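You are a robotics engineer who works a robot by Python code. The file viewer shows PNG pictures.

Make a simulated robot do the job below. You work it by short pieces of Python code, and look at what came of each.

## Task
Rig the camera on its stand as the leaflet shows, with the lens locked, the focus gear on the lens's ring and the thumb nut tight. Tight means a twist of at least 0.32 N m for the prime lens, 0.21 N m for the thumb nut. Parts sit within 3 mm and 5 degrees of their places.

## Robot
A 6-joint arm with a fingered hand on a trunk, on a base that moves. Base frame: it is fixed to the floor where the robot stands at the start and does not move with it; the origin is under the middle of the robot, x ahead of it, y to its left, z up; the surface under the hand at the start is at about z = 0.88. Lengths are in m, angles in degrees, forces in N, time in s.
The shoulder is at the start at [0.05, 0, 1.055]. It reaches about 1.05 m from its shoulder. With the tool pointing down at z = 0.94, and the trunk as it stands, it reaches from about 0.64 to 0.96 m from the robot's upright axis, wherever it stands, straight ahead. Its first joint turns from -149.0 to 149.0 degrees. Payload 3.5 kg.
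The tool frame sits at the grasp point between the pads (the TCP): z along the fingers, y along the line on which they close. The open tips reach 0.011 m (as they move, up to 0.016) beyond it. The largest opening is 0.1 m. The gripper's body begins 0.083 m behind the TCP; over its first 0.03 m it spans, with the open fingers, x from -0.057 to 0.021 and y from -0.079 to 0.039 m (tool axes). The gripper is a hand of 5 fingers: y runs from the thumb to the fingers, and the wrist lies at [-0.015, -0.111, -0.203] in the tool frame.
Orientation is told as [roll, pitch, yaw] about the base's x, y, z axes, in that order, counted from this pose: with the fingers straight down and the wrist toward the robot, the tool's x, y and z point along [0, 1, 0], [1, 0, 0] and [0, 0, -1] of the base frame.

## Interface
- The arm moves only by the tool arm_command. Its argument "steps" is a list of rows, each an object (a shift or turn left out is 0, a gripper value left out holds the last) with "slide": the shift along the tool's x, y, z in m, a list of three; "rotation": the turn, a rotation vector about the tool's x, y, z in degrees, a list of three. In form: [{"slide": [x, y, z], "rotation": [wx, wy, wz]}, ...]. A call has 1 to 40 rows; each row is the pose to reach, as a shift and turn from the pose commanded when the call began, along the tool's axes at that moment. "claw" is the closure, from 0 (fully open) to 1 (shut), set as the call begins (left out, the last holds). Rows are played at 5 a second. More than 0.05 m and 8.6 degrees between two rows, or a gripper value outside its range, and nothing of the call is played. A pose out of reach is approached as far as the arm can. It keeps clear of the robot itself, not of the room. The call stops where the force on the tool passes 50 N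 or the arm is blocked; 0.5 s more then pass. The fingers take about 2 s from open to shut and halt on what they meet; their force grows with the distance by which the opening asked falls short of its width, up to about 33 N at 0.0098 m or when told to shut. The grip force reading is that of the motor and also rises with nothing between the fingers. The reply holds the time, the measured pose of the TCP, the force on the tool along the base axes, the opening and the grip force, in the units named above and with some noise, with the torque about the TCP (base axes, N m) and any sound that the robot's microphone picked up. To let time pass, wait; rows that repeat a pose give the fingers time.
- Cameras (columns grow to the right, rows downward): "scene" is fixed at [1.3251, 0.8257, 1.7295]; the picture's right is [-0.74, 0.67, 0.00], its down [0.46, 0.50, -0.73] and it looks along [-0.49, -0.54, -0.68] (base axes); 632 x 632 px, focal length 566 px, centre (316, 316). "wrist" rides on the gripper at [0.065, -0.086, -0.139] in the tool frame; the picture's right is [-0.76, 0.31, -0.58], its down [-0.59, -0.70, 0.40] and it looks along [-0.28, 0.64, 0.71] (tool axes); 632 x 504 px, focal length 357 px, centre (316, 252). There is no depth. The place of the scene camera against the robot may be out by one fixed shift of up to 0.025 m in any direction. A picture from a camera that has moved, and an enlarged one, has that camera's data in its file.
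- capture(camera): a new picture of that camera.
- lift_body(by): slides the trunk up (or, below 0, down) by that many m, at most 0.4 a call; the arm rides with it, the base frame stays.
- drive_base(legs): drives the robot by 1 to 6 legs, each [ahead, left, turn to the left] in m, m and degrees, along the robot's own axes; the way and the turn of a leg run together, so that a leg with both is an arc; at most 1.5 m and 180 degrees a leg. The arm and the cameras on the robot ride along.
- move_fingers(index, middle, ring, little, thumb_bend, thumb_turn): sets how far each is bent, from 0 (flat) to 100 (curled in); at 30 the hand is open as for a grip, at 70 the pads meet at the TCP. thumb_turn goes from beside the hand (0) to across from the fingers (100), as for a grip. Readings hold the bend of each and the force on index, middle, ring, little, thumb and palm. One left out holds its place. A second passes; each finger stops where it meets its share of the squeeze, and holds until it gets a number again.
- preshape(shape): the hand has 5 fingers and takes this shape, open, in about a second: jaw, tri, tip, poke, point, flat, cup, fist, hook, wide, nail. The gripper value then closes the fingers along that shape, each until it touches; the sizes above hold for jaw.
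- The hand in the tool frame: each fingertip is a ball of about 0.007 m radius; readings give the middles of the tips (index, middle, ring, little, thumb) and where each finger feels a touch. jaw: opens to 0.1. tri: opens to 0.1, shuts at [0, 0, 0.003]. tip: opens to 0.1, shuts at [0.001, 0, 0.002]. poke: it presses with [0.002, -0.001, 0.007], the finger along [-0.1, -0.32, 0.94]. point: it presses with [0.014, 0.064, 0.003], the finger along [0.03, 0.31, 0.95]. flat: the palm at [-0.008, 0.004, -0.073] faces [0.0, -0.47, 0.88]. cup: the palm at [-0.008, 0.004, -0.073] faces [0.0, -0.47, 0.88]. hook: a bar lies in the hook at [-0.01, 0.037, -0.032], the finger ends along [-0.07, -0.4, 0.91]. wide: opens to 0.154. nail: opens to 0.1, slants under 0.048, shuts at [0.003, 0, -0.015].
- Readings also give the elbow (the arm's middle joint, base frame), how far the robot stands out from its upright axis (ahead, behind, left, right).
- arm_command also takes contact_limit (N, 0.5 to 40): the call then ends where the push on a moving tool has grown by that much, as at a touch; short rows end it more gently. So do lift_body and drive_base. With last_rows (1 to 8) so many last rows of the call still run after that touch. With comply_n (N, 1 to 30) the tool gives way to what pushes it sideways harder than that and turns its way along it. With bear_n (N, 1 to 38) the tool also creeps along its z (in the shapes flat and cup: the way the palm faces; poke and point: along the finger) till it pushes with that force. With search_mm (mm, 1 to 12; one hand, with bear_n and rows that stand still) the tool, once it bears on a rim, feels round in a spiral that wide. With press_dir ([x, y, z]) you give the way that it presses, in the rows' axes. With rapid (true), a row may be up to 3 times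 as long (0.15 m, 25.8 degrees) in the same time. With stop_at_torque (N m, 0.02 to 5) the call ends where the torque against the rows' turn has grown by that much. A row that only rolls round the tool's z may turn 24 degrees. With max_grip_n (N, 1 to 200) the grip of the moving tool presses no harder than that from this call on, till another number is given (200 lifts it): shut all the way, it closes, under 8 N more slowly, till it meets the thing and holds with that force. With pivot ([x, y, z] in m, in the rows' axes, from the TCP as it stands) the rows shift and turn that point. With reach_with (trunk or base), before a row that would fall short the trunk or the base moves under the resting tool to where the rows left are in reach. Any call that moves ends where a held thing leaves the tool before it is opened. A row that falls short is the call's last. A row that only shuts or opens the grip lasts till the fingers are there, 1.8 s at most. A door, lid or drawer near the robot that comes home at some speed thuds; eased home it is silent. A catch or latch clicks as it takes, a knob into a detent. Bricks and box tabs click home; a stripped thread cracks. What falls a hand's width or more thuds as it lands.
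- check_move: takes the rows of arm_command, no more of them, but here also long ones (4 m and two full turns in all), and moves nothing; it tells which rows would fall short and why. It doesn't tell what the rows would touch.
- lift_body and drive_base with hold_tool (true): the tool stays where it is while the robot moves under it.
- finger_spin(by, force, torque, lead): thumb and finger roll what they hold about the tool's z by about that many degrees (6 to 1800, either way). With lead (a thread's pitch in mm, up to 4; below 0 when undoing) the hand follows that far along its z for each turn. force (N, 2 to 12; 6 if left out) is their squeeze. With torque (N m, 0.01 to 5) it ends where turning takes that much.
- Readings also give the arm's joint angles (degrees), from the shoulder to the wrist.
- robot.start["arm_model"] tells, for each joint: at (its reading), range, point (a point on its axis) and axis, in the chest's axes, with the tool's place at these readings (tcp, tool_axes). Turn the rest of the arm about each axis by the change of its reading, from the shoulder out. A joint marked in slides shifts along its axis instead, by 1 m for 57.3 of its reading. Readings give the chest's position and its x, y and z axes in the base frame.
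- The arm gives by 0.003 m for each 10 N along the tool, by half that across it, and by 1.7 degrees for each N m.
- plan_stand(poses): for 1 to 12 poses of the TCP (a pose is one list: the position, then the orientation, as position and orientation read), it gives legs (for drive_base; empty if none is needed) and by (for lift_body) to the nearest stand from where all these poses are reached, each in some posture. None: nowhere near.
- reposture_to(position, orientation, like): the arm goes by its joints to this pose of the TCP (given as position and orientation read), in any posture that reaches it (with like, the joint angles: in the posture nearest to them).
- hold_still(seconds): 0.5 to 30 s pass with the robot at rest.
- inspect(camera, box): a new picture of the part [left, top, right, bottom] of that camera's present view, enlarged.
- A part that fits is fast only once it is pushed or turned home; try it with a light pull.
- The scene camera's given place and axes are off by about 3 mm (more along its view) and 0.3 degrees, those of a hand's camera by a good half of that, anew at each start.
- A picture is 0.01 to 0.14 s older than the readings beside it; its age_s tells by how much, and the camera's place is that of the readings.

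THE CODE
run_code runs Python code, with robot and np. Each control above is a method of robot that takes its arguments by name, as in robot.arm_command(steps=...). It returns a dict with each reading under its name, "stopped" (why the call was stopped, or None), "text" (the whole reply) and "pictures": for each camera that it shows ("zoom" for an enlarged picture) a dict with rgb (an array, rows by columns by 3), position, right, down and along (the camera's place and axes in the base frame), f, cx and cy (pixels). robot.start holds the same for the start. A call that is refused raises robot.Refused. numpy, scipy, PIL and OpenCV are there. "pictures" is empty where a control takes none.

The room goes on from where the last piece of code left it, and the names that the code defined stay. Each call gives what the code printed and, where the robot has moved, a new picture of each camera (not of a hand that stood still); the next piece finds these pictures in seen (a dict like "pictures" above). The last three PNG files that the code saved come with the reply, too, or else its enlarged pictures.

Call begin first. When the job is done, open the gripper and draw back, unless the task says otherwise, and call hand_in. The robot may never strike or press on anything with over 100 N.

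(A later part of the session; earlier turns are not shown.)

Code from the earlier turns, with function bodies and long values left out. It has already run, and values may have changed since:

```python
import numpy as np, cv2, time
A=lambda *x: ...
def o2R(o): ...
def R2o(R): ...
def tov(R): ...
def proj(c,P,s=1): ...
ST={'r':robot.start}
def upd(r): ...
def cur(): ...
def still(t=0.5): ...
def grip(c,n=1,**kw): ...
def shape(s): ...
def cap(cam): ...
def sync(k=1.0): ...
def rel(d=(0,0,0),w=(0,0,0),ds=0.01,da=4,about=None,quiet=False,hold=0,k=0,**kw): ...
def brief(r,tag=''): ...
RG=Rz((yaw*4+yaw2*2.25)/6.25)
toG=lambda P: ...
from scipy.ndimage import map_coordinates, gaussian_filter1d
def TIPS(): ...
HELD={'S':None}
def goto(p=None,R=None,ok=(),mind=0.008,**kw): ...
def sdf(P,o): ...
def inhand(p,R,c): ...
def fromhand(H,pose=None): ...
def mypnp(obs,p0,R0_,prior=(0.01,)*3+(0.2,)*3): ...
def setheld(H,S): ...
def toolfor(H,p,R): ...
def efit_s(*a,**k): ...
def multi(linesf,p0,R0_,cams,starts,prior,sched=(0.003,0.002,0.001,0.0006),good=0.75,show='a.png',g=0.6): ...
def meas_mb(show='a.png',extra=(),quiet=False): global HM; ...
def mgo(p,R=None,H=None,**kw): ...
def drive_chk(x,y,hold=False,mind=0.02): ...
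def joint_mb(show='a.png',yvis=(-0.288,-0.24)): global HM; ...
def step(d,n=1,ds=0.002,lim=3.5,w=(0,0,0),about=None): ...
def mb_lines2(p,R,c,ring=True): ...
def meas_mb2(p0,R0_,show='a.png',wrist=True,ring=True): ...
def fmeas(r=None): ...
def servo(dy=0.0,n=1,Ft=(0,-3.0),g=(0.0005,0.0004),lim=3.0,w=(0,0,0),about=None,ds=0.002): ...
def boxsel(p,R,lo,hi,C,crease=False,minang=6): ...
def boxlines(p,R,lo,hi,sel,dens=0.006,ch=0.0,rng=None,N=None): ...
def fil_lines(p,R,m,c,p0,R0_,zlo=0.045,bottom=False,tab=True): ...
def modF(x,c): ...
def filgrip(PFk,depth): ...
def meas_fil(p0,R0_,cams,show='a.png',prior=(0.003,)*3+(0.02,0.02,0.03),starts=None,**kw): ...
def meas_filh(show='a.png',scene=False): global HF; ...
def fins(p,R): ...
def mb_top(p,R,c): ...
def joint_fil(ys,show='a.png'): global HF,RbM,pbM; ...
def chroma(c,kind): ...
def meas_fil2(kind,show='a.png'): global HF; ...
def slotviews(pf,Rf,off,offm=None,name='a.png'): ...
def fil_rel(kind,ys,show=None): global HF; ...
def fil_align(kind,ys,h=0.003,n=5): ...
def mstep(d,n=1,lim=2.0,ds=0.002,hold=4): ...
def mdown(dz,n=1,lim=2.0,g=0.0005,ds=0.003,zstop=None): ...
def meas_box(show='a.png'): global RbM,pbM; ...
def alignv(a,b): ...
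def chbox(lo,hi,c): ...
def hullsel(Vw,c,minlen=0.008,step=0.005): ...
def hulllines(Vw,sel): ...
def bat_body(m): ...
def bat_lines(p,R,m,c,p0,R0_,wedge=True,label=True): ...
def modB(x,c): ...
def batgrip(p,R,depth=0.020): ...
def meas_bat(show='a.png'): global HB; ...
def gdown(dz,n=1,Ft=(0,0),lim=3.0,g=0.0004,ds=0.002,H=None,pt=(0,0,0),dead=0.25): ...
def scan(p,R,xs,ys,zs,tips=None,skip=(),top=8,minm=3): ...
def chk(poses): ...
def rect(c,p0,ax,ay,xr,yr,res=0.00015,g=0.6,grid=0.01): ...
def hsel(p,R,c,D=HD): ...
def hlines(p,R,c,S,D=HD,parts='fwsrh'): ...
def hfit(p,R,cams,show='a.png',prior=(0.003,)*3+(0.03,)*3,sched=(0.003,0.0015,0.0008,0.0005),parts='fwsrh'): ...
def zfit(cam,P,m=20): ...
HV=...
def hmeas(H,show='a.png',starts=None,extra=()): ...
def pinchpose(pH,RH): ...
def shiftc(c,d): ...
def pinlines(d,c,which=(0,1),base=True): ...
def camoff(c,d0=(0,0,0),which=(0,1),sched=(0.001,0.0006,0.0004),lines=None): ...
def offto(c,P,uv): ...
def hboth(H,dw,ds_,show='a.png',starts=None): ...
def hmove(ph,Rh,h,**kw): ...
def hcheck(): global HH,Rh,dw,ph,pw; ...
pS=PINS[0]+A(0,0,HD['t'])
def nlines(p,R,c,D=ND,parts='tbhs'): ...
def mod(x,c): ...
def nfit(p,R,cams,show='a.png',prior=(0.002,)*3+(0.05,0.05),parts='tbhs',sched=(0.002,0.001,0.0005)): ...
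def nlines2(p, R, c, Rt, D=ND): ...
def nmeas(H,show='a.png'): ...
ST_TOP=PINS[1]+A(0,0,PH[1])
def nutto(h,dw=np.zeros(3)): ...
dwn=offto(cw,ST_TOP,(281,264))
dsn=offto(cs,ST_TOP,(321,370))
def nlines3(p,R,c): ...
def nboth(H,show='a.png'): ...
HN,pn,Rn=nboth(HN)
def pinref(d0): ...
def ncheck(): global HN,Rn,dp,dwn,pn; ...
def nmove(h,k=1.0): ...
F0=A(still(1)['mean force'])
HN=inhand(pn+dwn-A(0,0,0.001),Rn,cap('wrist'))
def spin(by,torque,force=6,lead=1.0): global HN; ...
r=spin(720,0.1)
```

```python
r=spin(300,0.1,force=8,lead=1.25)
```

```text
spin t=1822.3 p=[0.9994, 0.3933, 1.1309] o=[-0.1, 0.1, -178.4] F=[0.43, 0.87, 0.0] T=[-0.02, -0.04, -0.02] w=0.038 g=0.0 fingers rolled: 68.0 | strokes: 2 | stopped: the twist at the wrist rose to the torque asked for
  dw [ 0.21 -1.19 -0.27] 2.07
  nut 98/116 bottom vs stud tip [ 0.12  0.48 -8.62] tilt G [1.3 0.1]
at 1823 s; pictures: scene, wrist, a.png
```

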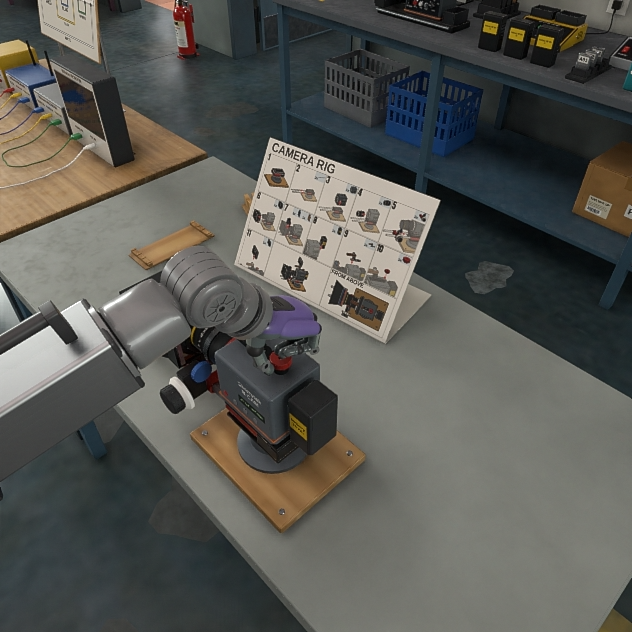

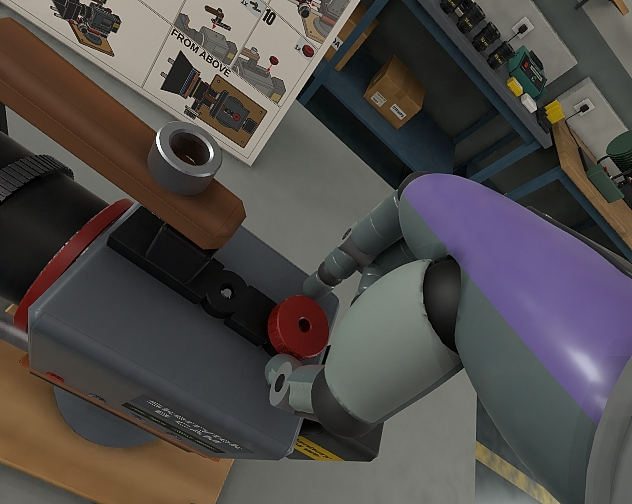

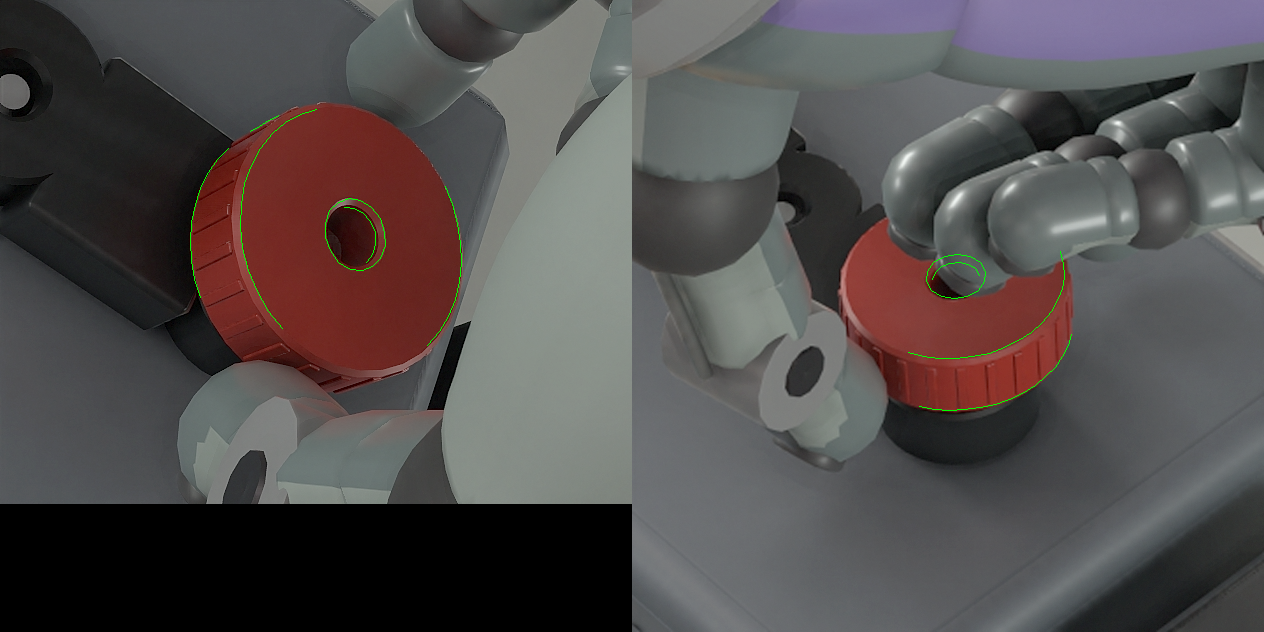

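```python
b4=look('scene',pn-A(0,0,0.008),0.06)
r=spin(180,0.28,force=12,lead=1.25); print(r['text'].split('\n')[-4:])
```

```text
spin t=1843.3 p=[0.9993, 0.3948, 1.1298] o=[-0.1, 0.1, -178.4] F=[0.32, 0.16, -0.22] T=[0.01, 0.02, -0.03] w=0.034 g=0.0 fingers rolled: 179.0 | strokes: 8
  dw [-0.78 -0.14  0.44] 2.05
  nut 96/116 bottom vs stud tip [ 0.1   0.41 -8.55] tilt G [1.5 0.4]
['chest position: [1.7612, 0.3569, 1.2111]', 'chest axes: [[-0.9999, 0.0102, -0.0009], [-0.0102, -0.9999, -0.0006], [-0.0009, -0.0005, 1.0]]', 'fingers rolled: 179.0', 'strokes: 8']
at 1844 s; pictures: scene, wrist, a.png
```

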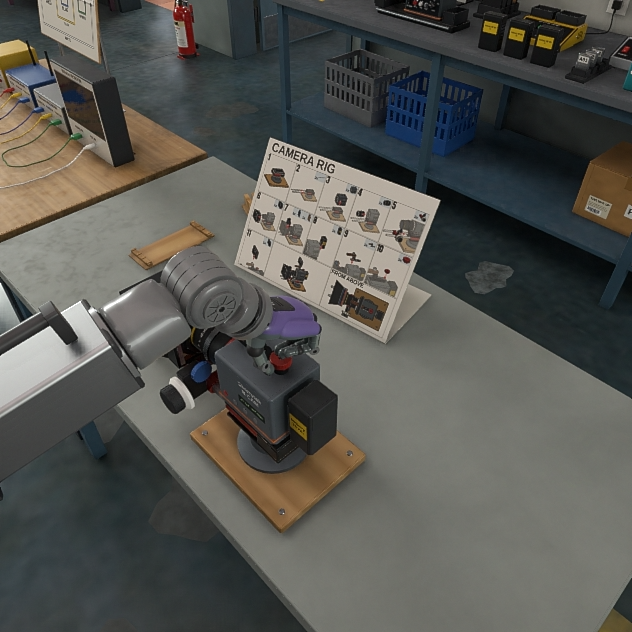

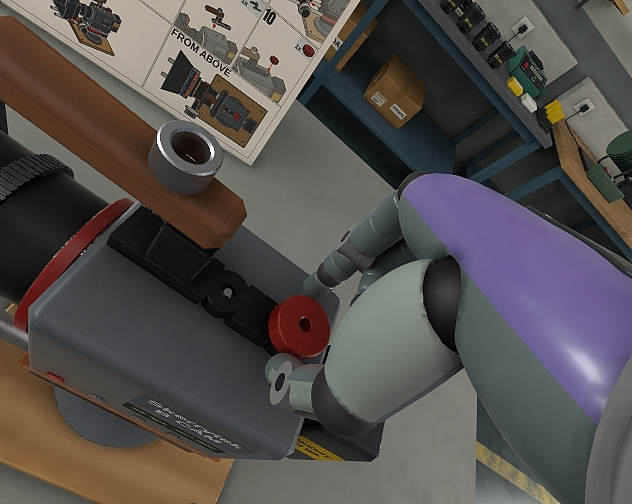

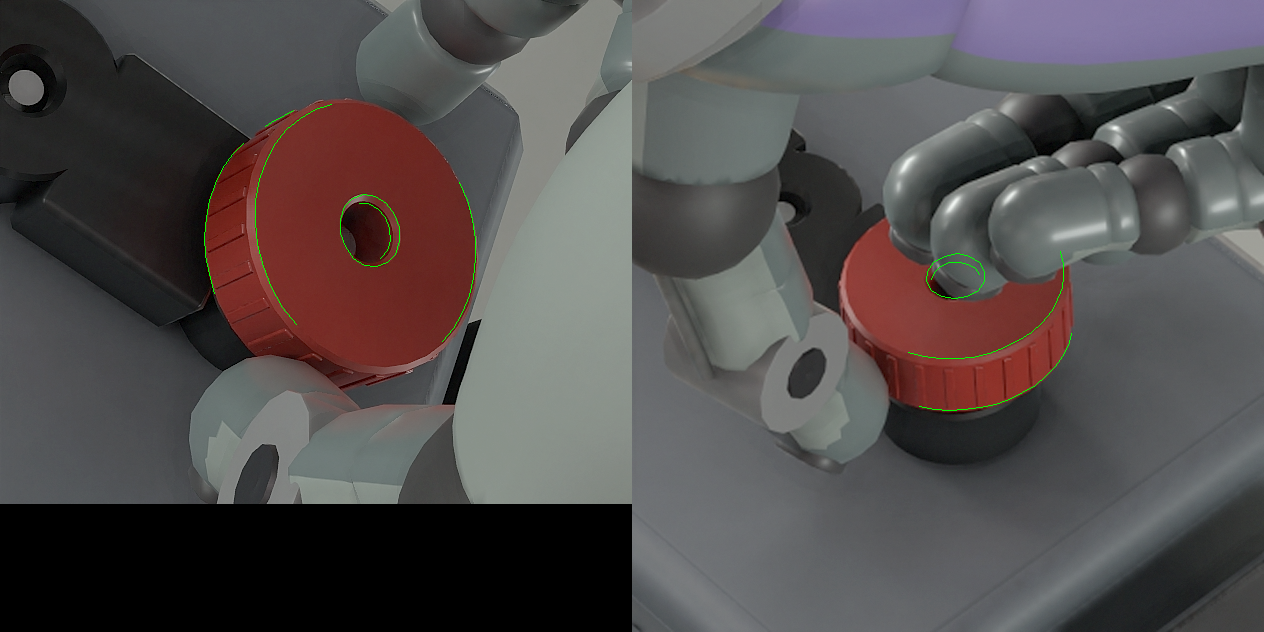

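```python
def tq(n=5):
    T=[];F=[]
    for i in range(n):
        r=still(0.5); T.append(r['torque']); F.append(r['mean force'])
    return np.mean(T,0),np.mean(F,0)
T0,F0=tq(8); print(T0.round(3),F0.round(2))
p,R=cur(); print('nut top in tool',(R.T@(pn+dwn-p)*1000).round(1))
grip(1.0,3,max_grip_n=6); grip(1.0,3,max_grip_n=14); grip(1.0,3,max_grip_n=22); print(TIPS()[[0,4]])
T,F=tq(); print((T-T0).round(3),(F-F0).round(1))
AXN=pn+dwn
def twist(a):
    r=rel((0,0,0),(0,0,-a),about=AXN,da=1.5,quiet=True); T,F=tq(4); p,R=cur(); Tz=(T-T0+np.cross(p-AXN,F-F0))[2]
    print(f'yaw {R2o(R)[2]%360:.1f} Tz {Tz:.3f} F {(F-F0).round(1)} tips x {(TIPS()[[0,4],0]*1000).round(1)} z {(TIPS()[[0,4],2]*1000).round(1)} ff {ST["r"]["finger forces"][0]},{ST["r"]["finger forces"][4]}',[l for l in r['text'].split('\n') if 'heard' in l]); return Tz
for i in range(6):
    Tz=twist(4)
    if Tz>0.26: break
```

```text
[ 0.006 -0.004 -0.011] [ 0.07 -0.09  0.12]
nut top in tool [ 0.1 -2.1 -2.5]
grip t=1849.7 p=[0.9993, 0.3947, 1.1297] o=[-0.1, 0.1, -178.4] F=[0.18, 0.02, -0.02] T=[0.03, -0.03, 0.03] w=0.0257 g=5.7 touch: [[-0.0003, 0.0137, 0.0039], -, -, -, [-0.0003, -0.016, 0.0036]]
  ff [5.8, 0.0, 0.0, 0.0, 6.0, 0.0]
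grip t=1850.4 p=[0.9992, 0.3947, 1.1297] o=[-0.1, 0.1, -178.4] F=[0.14, -0.01, -0.14] T=[-0.01, -0.01, 0.01] w=0.0214 g=14.3 touch: [[0.0001, 0.0117, 0.0038], -, -, -, [-0.0005, -0.0163, 0.0034]]
  ff [14.4, 0.0, 0.1, 0.0, 14.4, 0.0]
grip t=1851.1 p=[0.9988, 0.3883, 1.1288] o=[0.1, 0.0, -177.9] F=[1.03, -4.55, -0.2] T=[-0.04, -0.09, 0.16] w=0.0163 g=22.1 touch: [[0.0007, 0.0121, 0.0033], -, -, -, [-0.0037, -0.0159, 0.0027]]
  ff [27.7, 0.1, 0.0, 0.0, 22.6, 0.0]
[[ 0.0024  0.015   0.0031]
 [-0.0045 -0.0214  0.0031]]
[-0.046  0.018  0.203] [ 0.1 -9.6 -0.1]
yaw 178.1 Tz 0.235 F [-0.5 -9.5 -0.3] tips x [3.  2.7] z [3.4 3.2] ff 25.6,21.9 []
yaw 174.3 Tz 0.267 F [-0.2 -9.4  0. ] tips x [3.  2.7] z [3.4 3.2] ff 25.3,22.4 []
at 1859 s; pictures: scene, wrist
```

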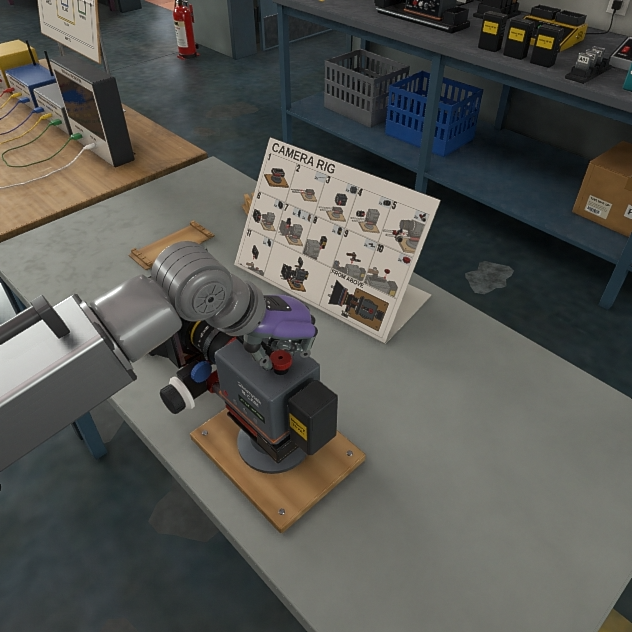

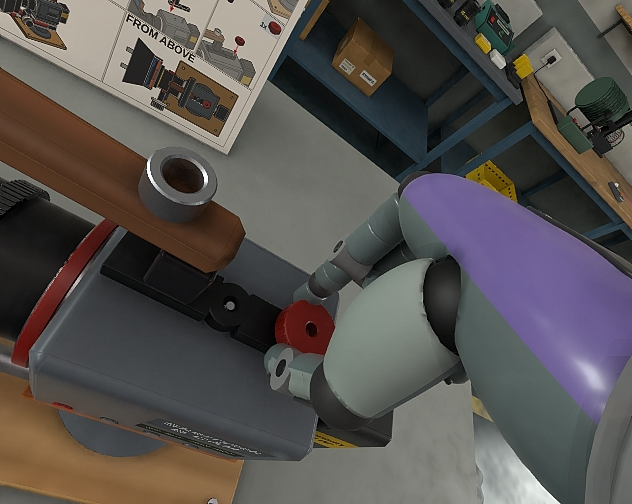

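```python
grip(1.0,3,max_grip_n=12); grip(1.0,3,max_grip_n=5); grip(0.52,3); sync()
p,R=cur(); print('nut top in tool',(R.T@(pn+dwn-p)*1000).round(1))
rel((0,0,0.03),ds=0.006); shape('tri'); grip(0.52,2,max_grip_n=5); print(TIPS())
RS=o2R([0,0,195]); goto(AXN+A(0,0,0.035),RS); still(0.6)
HN=inhand(pn+dwn,Rn,cap('wrist')); ncheck()
```

```text
grip t=1860.4 p=[0.9973, 0.3918, 1.13] o=[0.4, 0.0, 174.2] F=[-0.32, -8.18, 0.05] T=[-0.06, -0.01, 0.18] w=0.0186 g=12.4 touch: [[0.0, 0.0119, 0.0032], -, -, -, [0.0029, -0.0166, 0.0031]]
  ff [17.1, 0.0, 0.1, 0.0, 13.1, 0.0]
grip t=1861.5 p=[0.9983, 0.3934, 1.1298] o=[0.4, 0.0, 173.8] F=[-0.47, -5.59, -0.06] T=[0.02, -0.02, -0.01] w=0.0272 g=4.9 touch: [[0.0016, 0.0132, 0.0025], -, -, -, [0.0036, -0.0156, 0.0031]]
  ff [4.5, 0.0, 0.0, 0.0, 5.9, 0.0]
grip t=1863.3 p=[0.9993, 0.3936, 1.1302] o=[0.3, 0.0, 173.8] F=[0.12, -0.62, 0.13] T=[0.02, -0.01, -0.01] w=0.0481 g=0.0 
  ff [0.0, 0.0, 0.1, 0.0, 0.0, 0.0]
nut top in tool [-1.3 -1.9 -2.1]
rel t=1864.8 p=[0.9998, 0.3954, 1.1587] o=[0.3, 0.0, 173.8] F=[0.2, 1.1, -1.0] T=[-0.03, -0.01, -0.06] w=0.0481 g=0.1 
grip t=1867.8 p=[0.9998, 0.3954, 1.1585] o=[0.3, 0.0, 173.8] F=[0.15, 0.01, 0.12] T=[0.0, 0.02, 0.01] w=0.0476 g=0.1 
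  ff [0.1, 0.1, 0.0, 0.0, 0.0, 0.0]
[[ 0.0093  0.0309  0.0042]
 [-0.0089  0.0313  0.0037]
 [-0.0225 -0.0159 -0.0409]
 [-0.0335 -0.0163 -0.0487]
 [ 0.0002 -0.0313  0.0034]]
goto t=1869.5 p=[1.002, 0.3955, 1.1666] o=[-0.3, 0.1, -165.3] F=[0.3, -0.1, -0.1] T=[-0.02, -0.01, -0.02] w=0.0472 g=0.0 
  dw [ 0.36 -1.68 -0.25] 2.0
  nut 101/116 bottom vs stud tip [ 0.12  0.31 -8.55] tilt G [1.7 0.6]
at 1870 s; pictures: scene, wrist, a.png
```

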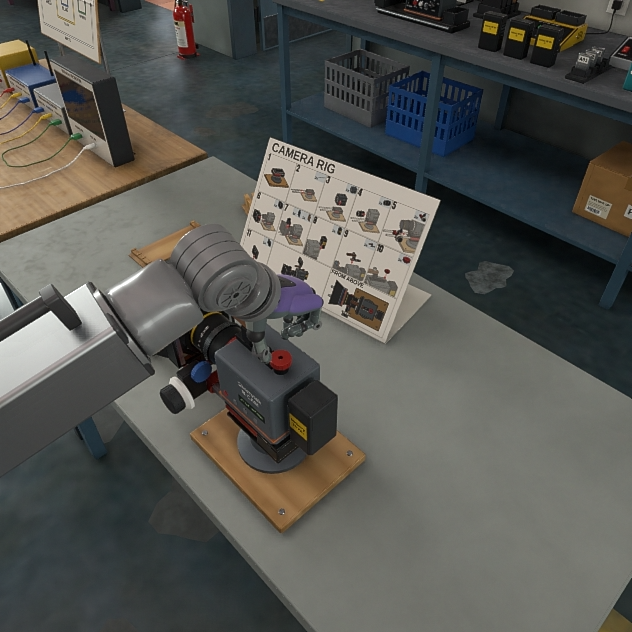

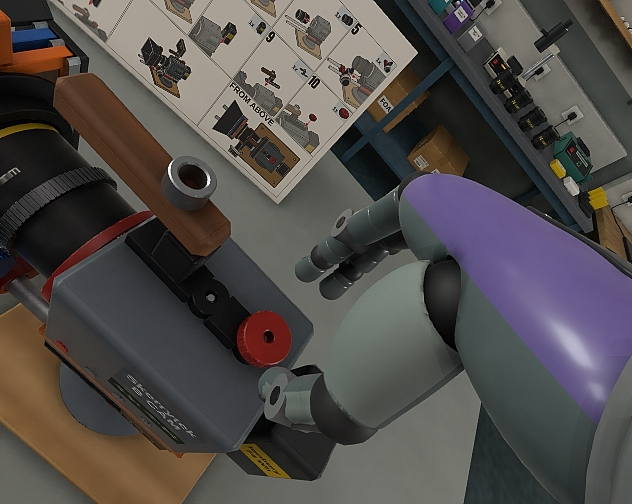

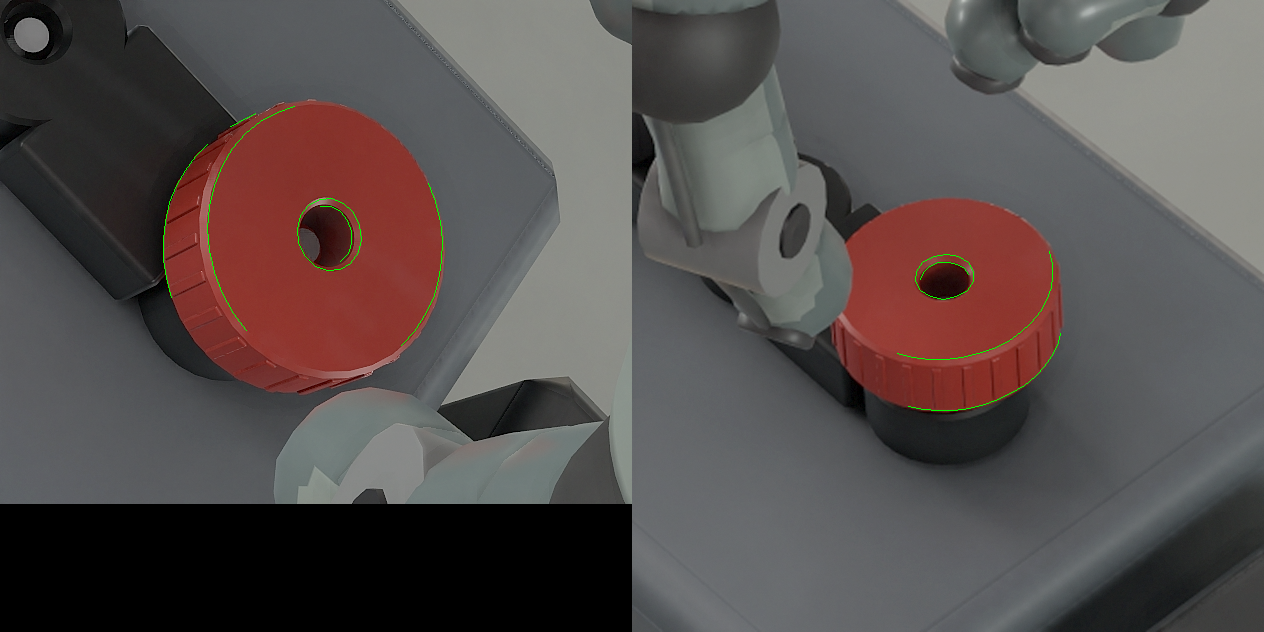

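```python
AXN=pn+dwn; NC=pn+dsn
def ribs():
    k=look('scene',NC-A(0,0,0.008),0.06); a0=np.arctan2(*(k['position']-NC)[[1,0]]); a=a0+np.radians(np.arange(0,45,0.25))
    P=NC+np.stack([np.cos(a),np.sin(a),0*a],1)[None]*0.0152+A(0,0,-1)*np.linspace(0.003,0.007,7)[:,None,None]
    U=proj(k,P)-0.5; g=map_coordinates(k['rgb'][...,0].astype(float),[U[...,1],U[...,0]],order=1).mean(0); g=g-gaussian_filter1d(g,16)
    return g
def ribshift(g0,g):
    s=np.arange(-30,31); c=[np.mean(g0[max(0,-i):len(g0)-max(0,i)]*g[max(0,i):len(g)-max(0,-i)]) for i in s]; return -s[int(np.argmax(c))]*0.25
tp=AXN-RS@A(0,0,-0.0018)
goto(tp+A(0,0,0.012),RS,ds=0.006,ok=('hfoot','pins','body')); goto(tp,RS,ds=0.003,ok=('hfoot','pins','body'),contact_limit=3); still(0.5)
for i in range(3):
    HN=inhand(pn+dwn,Rn,cap('wrist')); ncheck(); AXN=pn+dwn; p,R=cur(); e=R.T@(AXN-p)-A(0,0,-0.0018); print((e*1000).round(1))
    if abs(e[0])<0.0007 and abs(e[1])<0.0015 and abs(e[2])<0.001: break
    rel(R@e*0.8,quiet=True); still(0.5)
T0,F0=tq(6); g0=ribs()
grip(1.0,4,max_grip_n=5); grip(1.0,3,max_grip_n=10); grip(1.0,3,max_grip_n=16); print(TIPS()[[0,1,4]])
T,F=tq(); print((T-T0).round(3),(F-F0).round(1),ribshift(g0,ribs()))
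```

```text
goto t=1871.8 p=[1.0025, 0.3934, 1.1425] o=[-0.4, 0.1, -165.4] F=[0.7, 0.5, 0.6] T=[0.01, -0.02, 0.03] w=0.0472 g=0.0 
goto t=1873.6 p=[1.0019, 0.3943, 1.129] o=[-0.4, 0.2, -165.4] F=[-0.1, -0.6, 0.6] T=[0.02, 0.01, -0.02] w=0.0472 g=0.0 
  dw [-1.03 -0.89  0.55] 2.0
  nut 96/116 bottom vs stud tip [ 0.2   0.46 -8.43] tilt G [1.6 0.5]
[-0.   0.7 -1.6]
  dw [-1.01 -1.41  0.52] 1.99
  nut 100/116 bottom vs stud tip [ 0.21  0.25 -8.66] tilt G [1.3 0.7]
[-0.1  0.5  0.4]
grip t=1880.5 p=[1.0015, 0.3932, 1.1305] o=[-0.4, 0.1, -165.3] F=[-0.38, -0.27, 0.25] T=[0.01, 0.06, -0.01] w=0.0225 g=4.4 touch: [[0.0062, 0.0144, 0.0047], [-0.006, 0.0132, 0.0035], -, -, [-0.0004, -0.0139, 0.0039]]
  ff [3.2, 1.8, 0.1, 0.0, 4.0, 0.0]
grip t=1881.9 p=[1.0018, 0.3935, 1.1305] o=[-0.4, 0.1, -165.4] F=[-0.75, -0.25, 0.11] T=[-0.04, 0.06, 0.01] w=0.0224 g=9.2 touch: [[0.0072, 0.0137, 0.0035], [-0.0056, 0.0135, 0.0027], -, -, [0.0012, -0.013, 0.0026]]
  ff [5.8, 4.5, 0.0, 0.0, 8.1, 0.1]
grip t=1882.6 p=[1.0016, 0.3938, 1.1306] o=[-0.4, 0.2, -165.4] F=[-1.42, -0.26, -0.23] T=[0.0, -0.03, 0.01] w=0.0208 g=15.5 touch: [[0.0062, 0.0132, 0.0049], [-0.0061, 0.0131, 0.0029], -, -, [-0.0001, -0.0136, 0.0027]]
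  ff [9.1, 6.9, 0.1, 0.0, 15.4, 0.0]
[[ 0.0096  0.0169  0.0041]
 [-0.0081  0.017   0.0033]
 [-0.0006 -0.0191  0.0024]]
[-0.017 -0.001  0.013] [-0.1 -0.3 -0.1] 0.0
at 1885 s; pictures: scene, wrist, a.png
```

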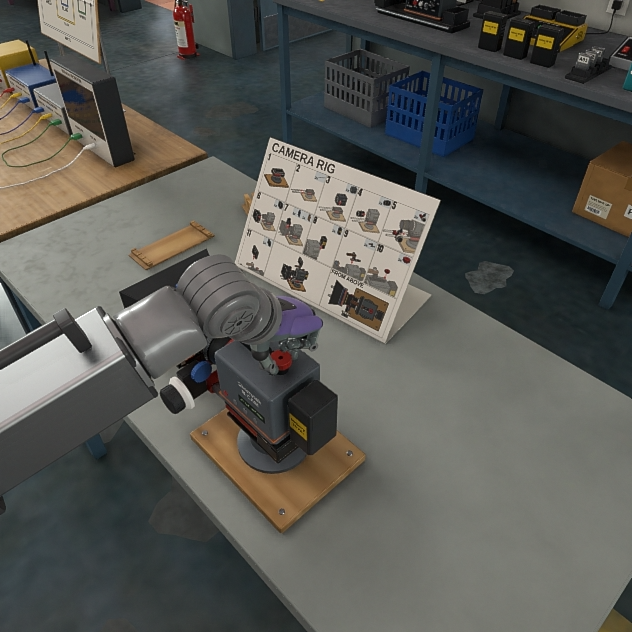

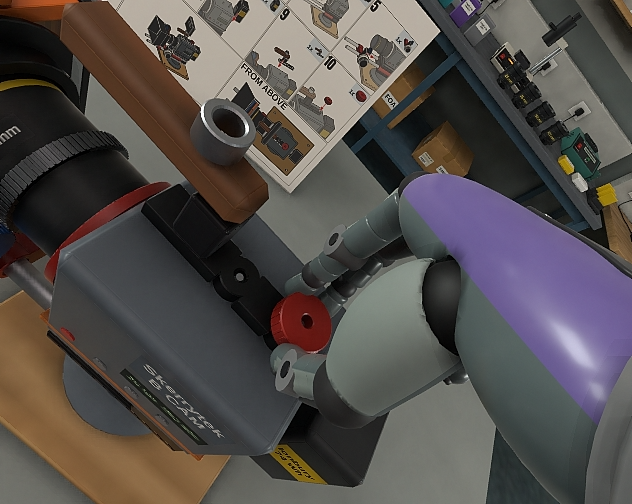

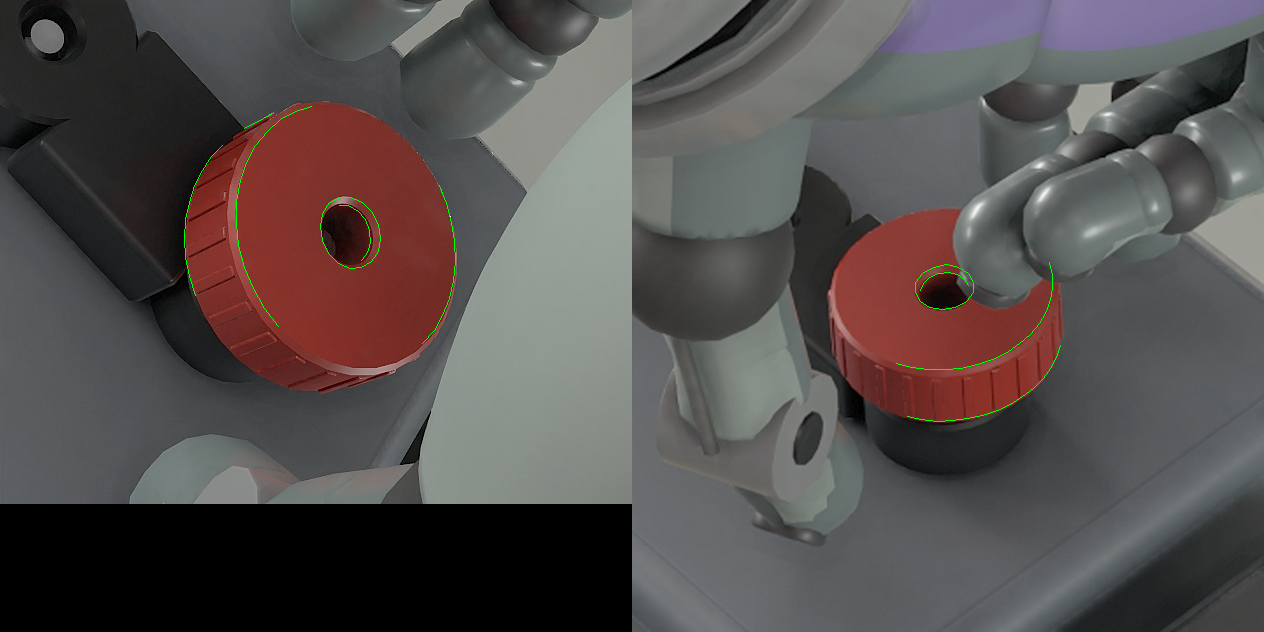

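```python
def twist(a):
    r=rel((0,0,0),(0,0,-a),about=AXN,da=1.5,quiet=True); T,F=tq(4); p,R=cur(); Tz=(T-T0+np.cross(p-AXN,F-F0))[2]; ff=ST['r']['finger forces']
    print(f'yaw {R2o(R)[2]%360:.1f} Tz {Tz:.3f} nut {ribshift(g0,ribs()):.2f} F {(F-F0).round(1)} tips x {(TIPS()[[0,1,4],0]*1000).round(1)} ff {ff[0]},{ff[1]},{ff[4]}',[l for l in r['text'].split('\n') if 'heard' in l]); return Tz,np.linalg.norm(F-F0)
for i in range(9):
    Tz,f=twist(4)
    if Tz>0.29 or f>5: break
mute()
```

```text
yaw 191.2 Tz 0.110 nut 0.25 F [-1.6 -1.5 -0.1] tips x [ 7.9 -8.9 -1.1] ff 9.9,6.3,13.9 []
yaw 187.4 Tz 0.212 nut 0.75 F [-0.4 -3.   0. ] tips x [10.1 -8.9 -0.6] ff 11.8,6.0,14.7 []
yaw 183.2 Tz 0.134 nut 0.50 F [-1.1 -3.4  0. ] tips x [ 8.7 -8.5  5.3] ff 8.7,9.1,14.6 []
yaw 179.0 Tz -0.032 nut 0.00 F [-2.3 -9.   0. ] tips x [ 9.  -7.4  1.3] ff 9.3,9.7,14.7 []
at 1897 s; pictures: scene, wrist, m.png
```

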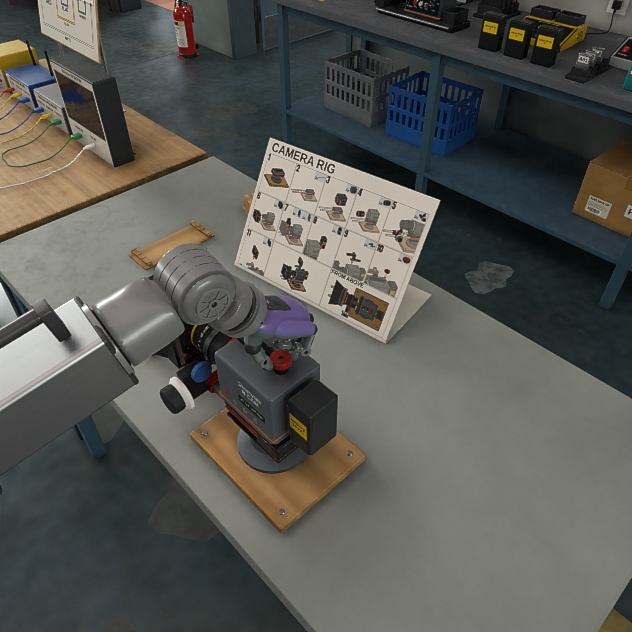

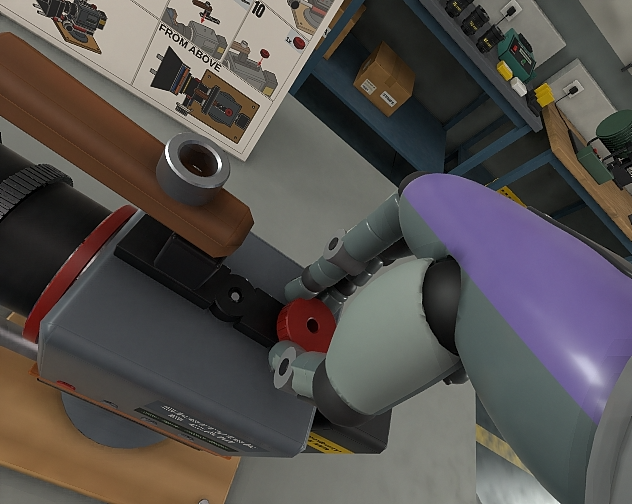

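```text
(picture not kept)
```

```python
def regrip(Fg,yaw=197):
    global HN,AXN,T0,F0
    grip(1.0,2,max_grip_n=5); grip(0.52,3); sync()
    RS=o2R([0,0,yaw]); goto(AXN-RS@A(0,0,-0.0018),RS,ds=0.003,da=4,ok=('hfoot','pins','body'),quiet=True); still(0.5)
    for i in range(3):
        HN=inhand(pn+dwn,Rn,cap('wrist')); ncheck(); AXN=pn+dwn; p,R=cur(); e=R.T@(AXN-p)-A(0,0,-0.0018); print((e*1000).round(1))
        if abs(e[0])<0.0007 and abs(e[1])<0.0015 and abs(e[2])<0.001: break
        rel(R@e*0.8,quiet=True); still(0.5)
    T0,F0=tq(6)
    grip(1.0,4,max_grip_n=5); grip(1.0,2,max_grip_n=11); grip(1.0,2,max_grip_n=Fg)
regrip(20); print('nut',ribshift(g0,ribs()))
def tline(r):
    p,R=cur(); F=A(r.get('mean force',r['contact_force']))-F0; return round(float((A(r['torque'])-T0+np.cross(p-AXN,F))[2]),3),F.round(1),round(R2o(R)[2]%360,1)
r=rel((0,0,0),(0,0,-24),about=AXN,da=2,stop_at_torque=0.3); print(tline(r),ribshift(g0,ribs()))
for i in range(3): r=still(0.5); print(tline(r),ribshift(g0,ribs()))
mute()
```

```text
grip t=1897.7 p=[1.0009, 0.391, 1.1306] o=[0.1, 0.3, 179.0] F=[-2.25, -8.28, 0.01] T=[-0.02, 0.04, -0.02] w=0.019 g=5.6 touch: [[0.0063, 0.0115, 0.0027], [-0.0072, 0.0147, 0.0032], -, -, [-0.0009, -0.014, 0.0027]]
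  ff [5.7, 4.3, 0.0, 0.0, 7.2, 0.0]
grip t=1900.5 p=[1.002, 0.3911, 1.1306] o=[-0.1, 0.1, 179.1] F=[-0.28, -0.96, -0.27] T=[-0.06, 0.03, -0.03] w=0.0483 g=0.1 
  ff [0.0, 0.0, 0.0, 0.0, 0.1, 0.0]
  dw [-0.24  0.56  0.05] 2.0
  nut 106/116 bottom vs stud tip [ 0.24  0.43 -8.36] tilt G [1.6 0.7]
[ 0.9 -0.3  0.4]
  dw [-0.29  0.55  0.08] 1.99
  nut 104/116 bottom vs stud tip [ 0.2   0.44 -8.44] tilt G [1.6 0.5]
[-0.7 -1.1  1.9]
  dw [-0.61 -0.18  0.29] 1.98
  nut 100/116 bottom vs stud tip [ 0.26  0.26 -8.62] tilt G [1.3 0.7]
[-0.8 -0.2 -1.2]
grip t=1911.5 p=[1.0027, 0.3953, 1.1293] o=[0.0, 0.0, -163.0] F=[-0.79, -0.06, 0.21] T=[0.01, 0.01, 0.03] w=0.0218 g=3.0 touch: [[0.0059, 0.0147, 0.0046], [-0.0055, 0.0126, 0.0043], -, -, [0.0002, -0.013, 0.0031]]
  ff [2.5, 3.8, 0.0, 0.0, 4.1, 0.0]
grip t=1912.5 p=[1.0027, 0.3954, 1.1292] o=[0.0, -0.1, -163.0] F=[-2.0, -0.38, 0.16] T=[-0.04, 0.02, 0.04] w=0.0214 g=7.2 touch: [[0.006, 0.0154, 0.0035], [-0.0062, 0.0124, 0.0042], -, -, [-0.0001, -0.0132, 0.002]]
  ff [4.2, 5.9, 0.0, 0.0, 7.2, 0.0]
grip t=1913.4 p=[1.0028, 0.3954, 1.129] o=[0.0, 0.0, -163.0] F=[-1.41, -0.16, 0.04] T=[0.01, 0.03, -0.02] w=0.0219 g=13.9 touch: [[0.0072, 0.0154, 0.0041], [-0.0066, 0.0123, 0.0045], -, -, [-0.0001, -0.0135, 0.0023]]
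  ff [6.1, 9.0, 0.0, 0.0, 12.9, 0.0]
nut 0.0
rel t=1916.5 p=[1.0032, 0.3966, 1.1301] o=[0.0, -0.3, 173.3] F=[0.5, 1.7, 0.4] T=[0.01, 0.04, 0.18] w=0.0173 g=20.4 touch: [[0.0081, 0.0142, 0.0039], [-0.0067, 0.0111, 0.0042], -, -, [-0.0018, -0.0128, 0.0027]]
(0.165, array([0.5, 1.7, 0.5]), np.float64(173.3)) 0.75
(0.197, array([0.8, 2.8, 0.3]), np.float64(173.3)) 0.75
(0.218, array([0.3, 3.4, 0.3]), np.float64(173.4)) 0.75
(0.219, array([ 0.6,  4. , -0.1]), np.float64(173.4)) 1.5
at 1918 s; pictures: scene, wrist, a.png, m.png
```

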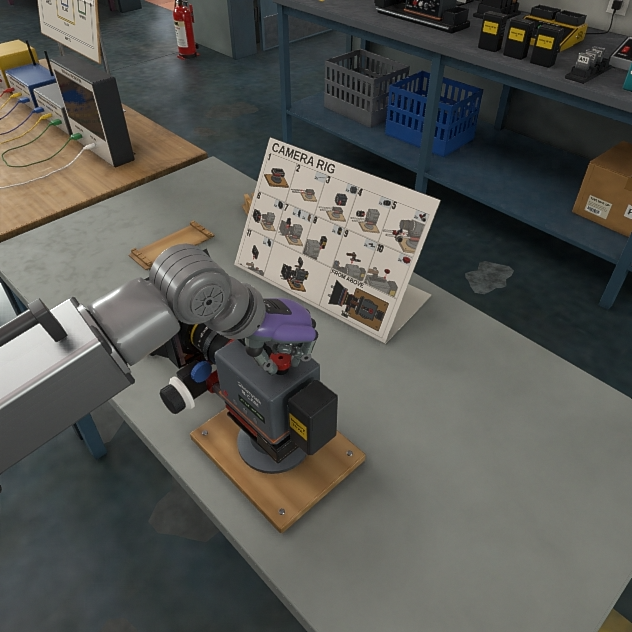

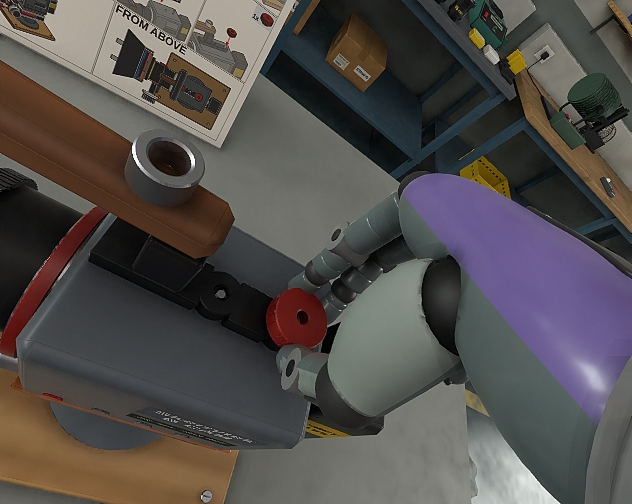

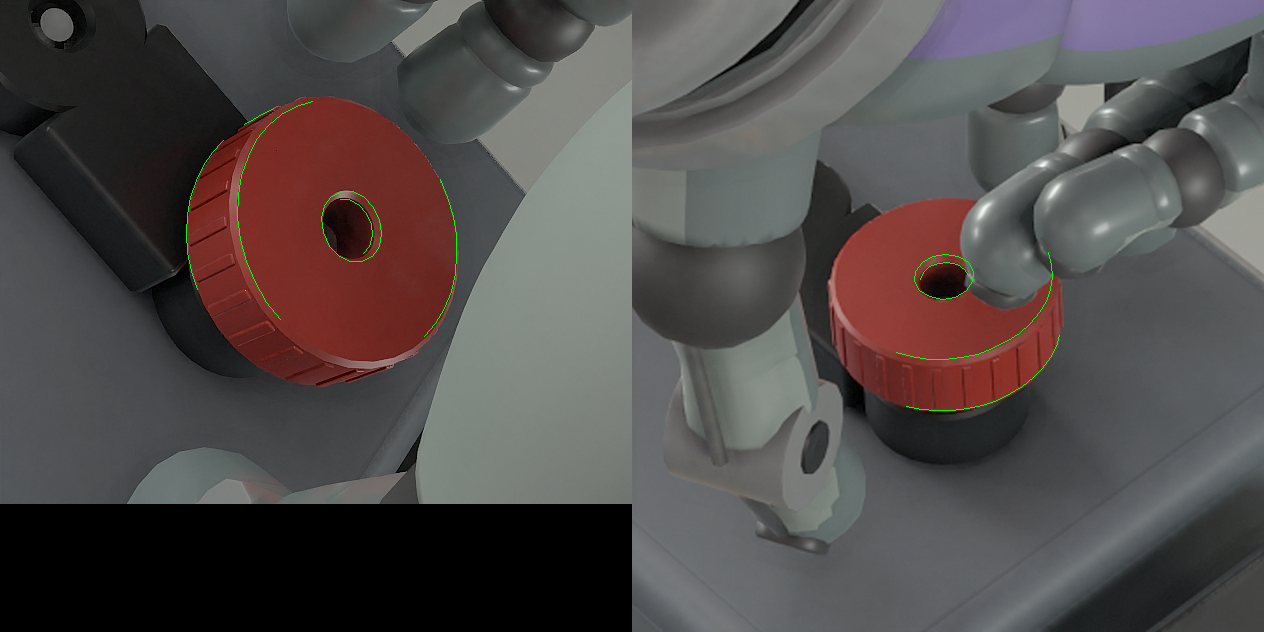

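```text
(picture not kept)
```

```python
grip(1.0,2,max_grip_n=25); r=still(0.5); print(tline(r)); grip(1.0,2,max_grip_n=30); r=still(0.5); print(tline(r),ribshift(g0,ribs()))
for i in range(7):
    F=A(r['mean force'])-F0
    if np.linalg.norm(F)>11: print('side force'); break
    r=rel(np.clip(F*A(1,1,0)*0.00025,-0.0012,0.0012),(0,0,-4),about=AXN,da=2,quiet=True); a=tline(r); r=still(0.5); b=tline(r); r=still(0.5); c_=tline(r); ff=r['finger forces']
    print(a[0],b[0],c_,ribshift(g0,ribs()),ff[0],ff[1],ff[4],[l for l in r['text'].split('\n') if 'heard' in l])
    if min(b[0],c_[0])>0.29: break
mute()
```

```text
grip t=1918.7 p=[1.0022, 0.3986, 1.1298] o=[-0.1, -0.2, 173.3] F=[0.9, 5.9, 0.03] T=[-0.02, -0.02, 0.18] w=0.0167 g=25.1 touch: [[0.0079, 0.0143, 0.0043], [-0.0042, 0.0111, 0.0027], -, -, [0.0004, -0.0127, 0.0019]]
  ff [14.5, 11.2, 0.0, 0.0, 26.1, 0.0]
(0.182, array([1.5, 7.4, 0.5]), np.float64(173.2))
grip t=1920.1 p=[1.0051, 0.4024, 1.1297] o=[-0.4, -0.1, 173.0] F=[3.8, 11.25, -0.19] T=[0.05, 0.06, 0.13] w=0.0161 g=30.0 touch: [[0.0054, 0.0168, 0.0039], [-0.006, 0.0031, -0.0032], -, -, [0.0043, -0.0115, 0.0013]]
  ff [16.8, 9.7, 0.1, 0.0, 25.1, 0.1]
(-0.206, array([ 8.3, 14. ,  0.2]), np.float64(172.5)) -2.5
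side force
at 1921 s; pictures: scene, wrist, m.png
```

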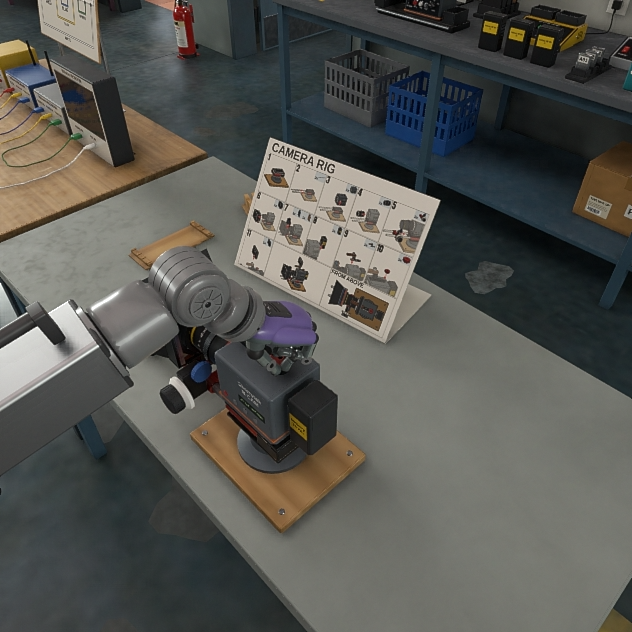

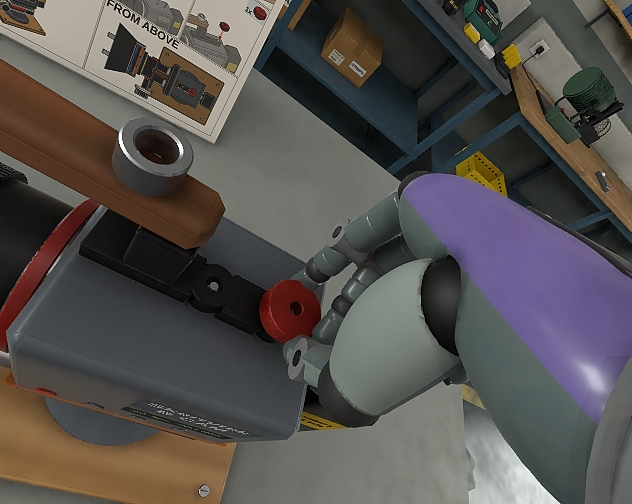

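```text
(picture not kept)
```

```python
grip(0.5,3,max_grip_n=5); sync(); r=still(0.5); brief(r)
rel((0,0,0.03),ds=0.008); goto(AXN+A(0,0,0.03),o2R([0,0,195])); still(0.6)
print('nut',ribshift(g0,ribs()))
HN=inhand(pn+dwn,Rn,cap('wrist')); ncheck()
cs=zfit('scene',pS+HV@RG.T,m=8); ph,Rh=hfit(pS,RG,[cs],'b.png',prior=(0.0005,0.0005,0.001,0.02,0.02,0.02),sched=(0.0015,0.0008,0.0005),parts='fws'); print((toG(ph)*1000).round(2),(RG.T@tov(Rh@RG.T)).round(2))
```

```text
grip t=1924.5 p=[1.0065, 0.4029, 1.1284] o=[-0.1, 0.0, 172.6] F=[0.83, 0.8, 0.17] T=[0.01, 0.0, 0.0] w=0.0524 g=0.2 
  ff [0.0, 0.0, 0.0, 0.1, 0.1, 0.0]
 t=1925.0 p=[1.0065, 0.4027, 1.1285] o=[-0.1, 0.0, 172.6] F=[0.24, 0.09, -0.02] T=[0.0, 0.01, 0.03] w=0.0524 g=0.0 
rel t=1926.4 p=[1.0014, 0.3956, 1.1609] o=[0.0, 0.0, 172.6] F=[-0.2, 0.5, 0.0] T=[0.02, 0.02, 0.0] w=0.0524 g=0.0 
goto t=1928.6 p=[1.0037, 0.3953, 1.1617] o=[0.5, 0.0, -164.9] F=[0.5, 0.2, 0.5] T=[-0.02, -0.01, -0.02] w=0.0524 g=0.1 
nut -2.0
  dw [-0.43 -1.11  0.17] 1.95
  nut 100/116 bottom vs stud tip [ 0.29  0.43 -8.43] tilt G [1.7 0.5]
efit: 54/113 pts, inliers 33, median 0.19 mm
[  -0.7    -9.68 1116.33] [-0.58  1.72 -0.27]
at 1929 s; pictures: scene, wrist, a.png, b.png
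```

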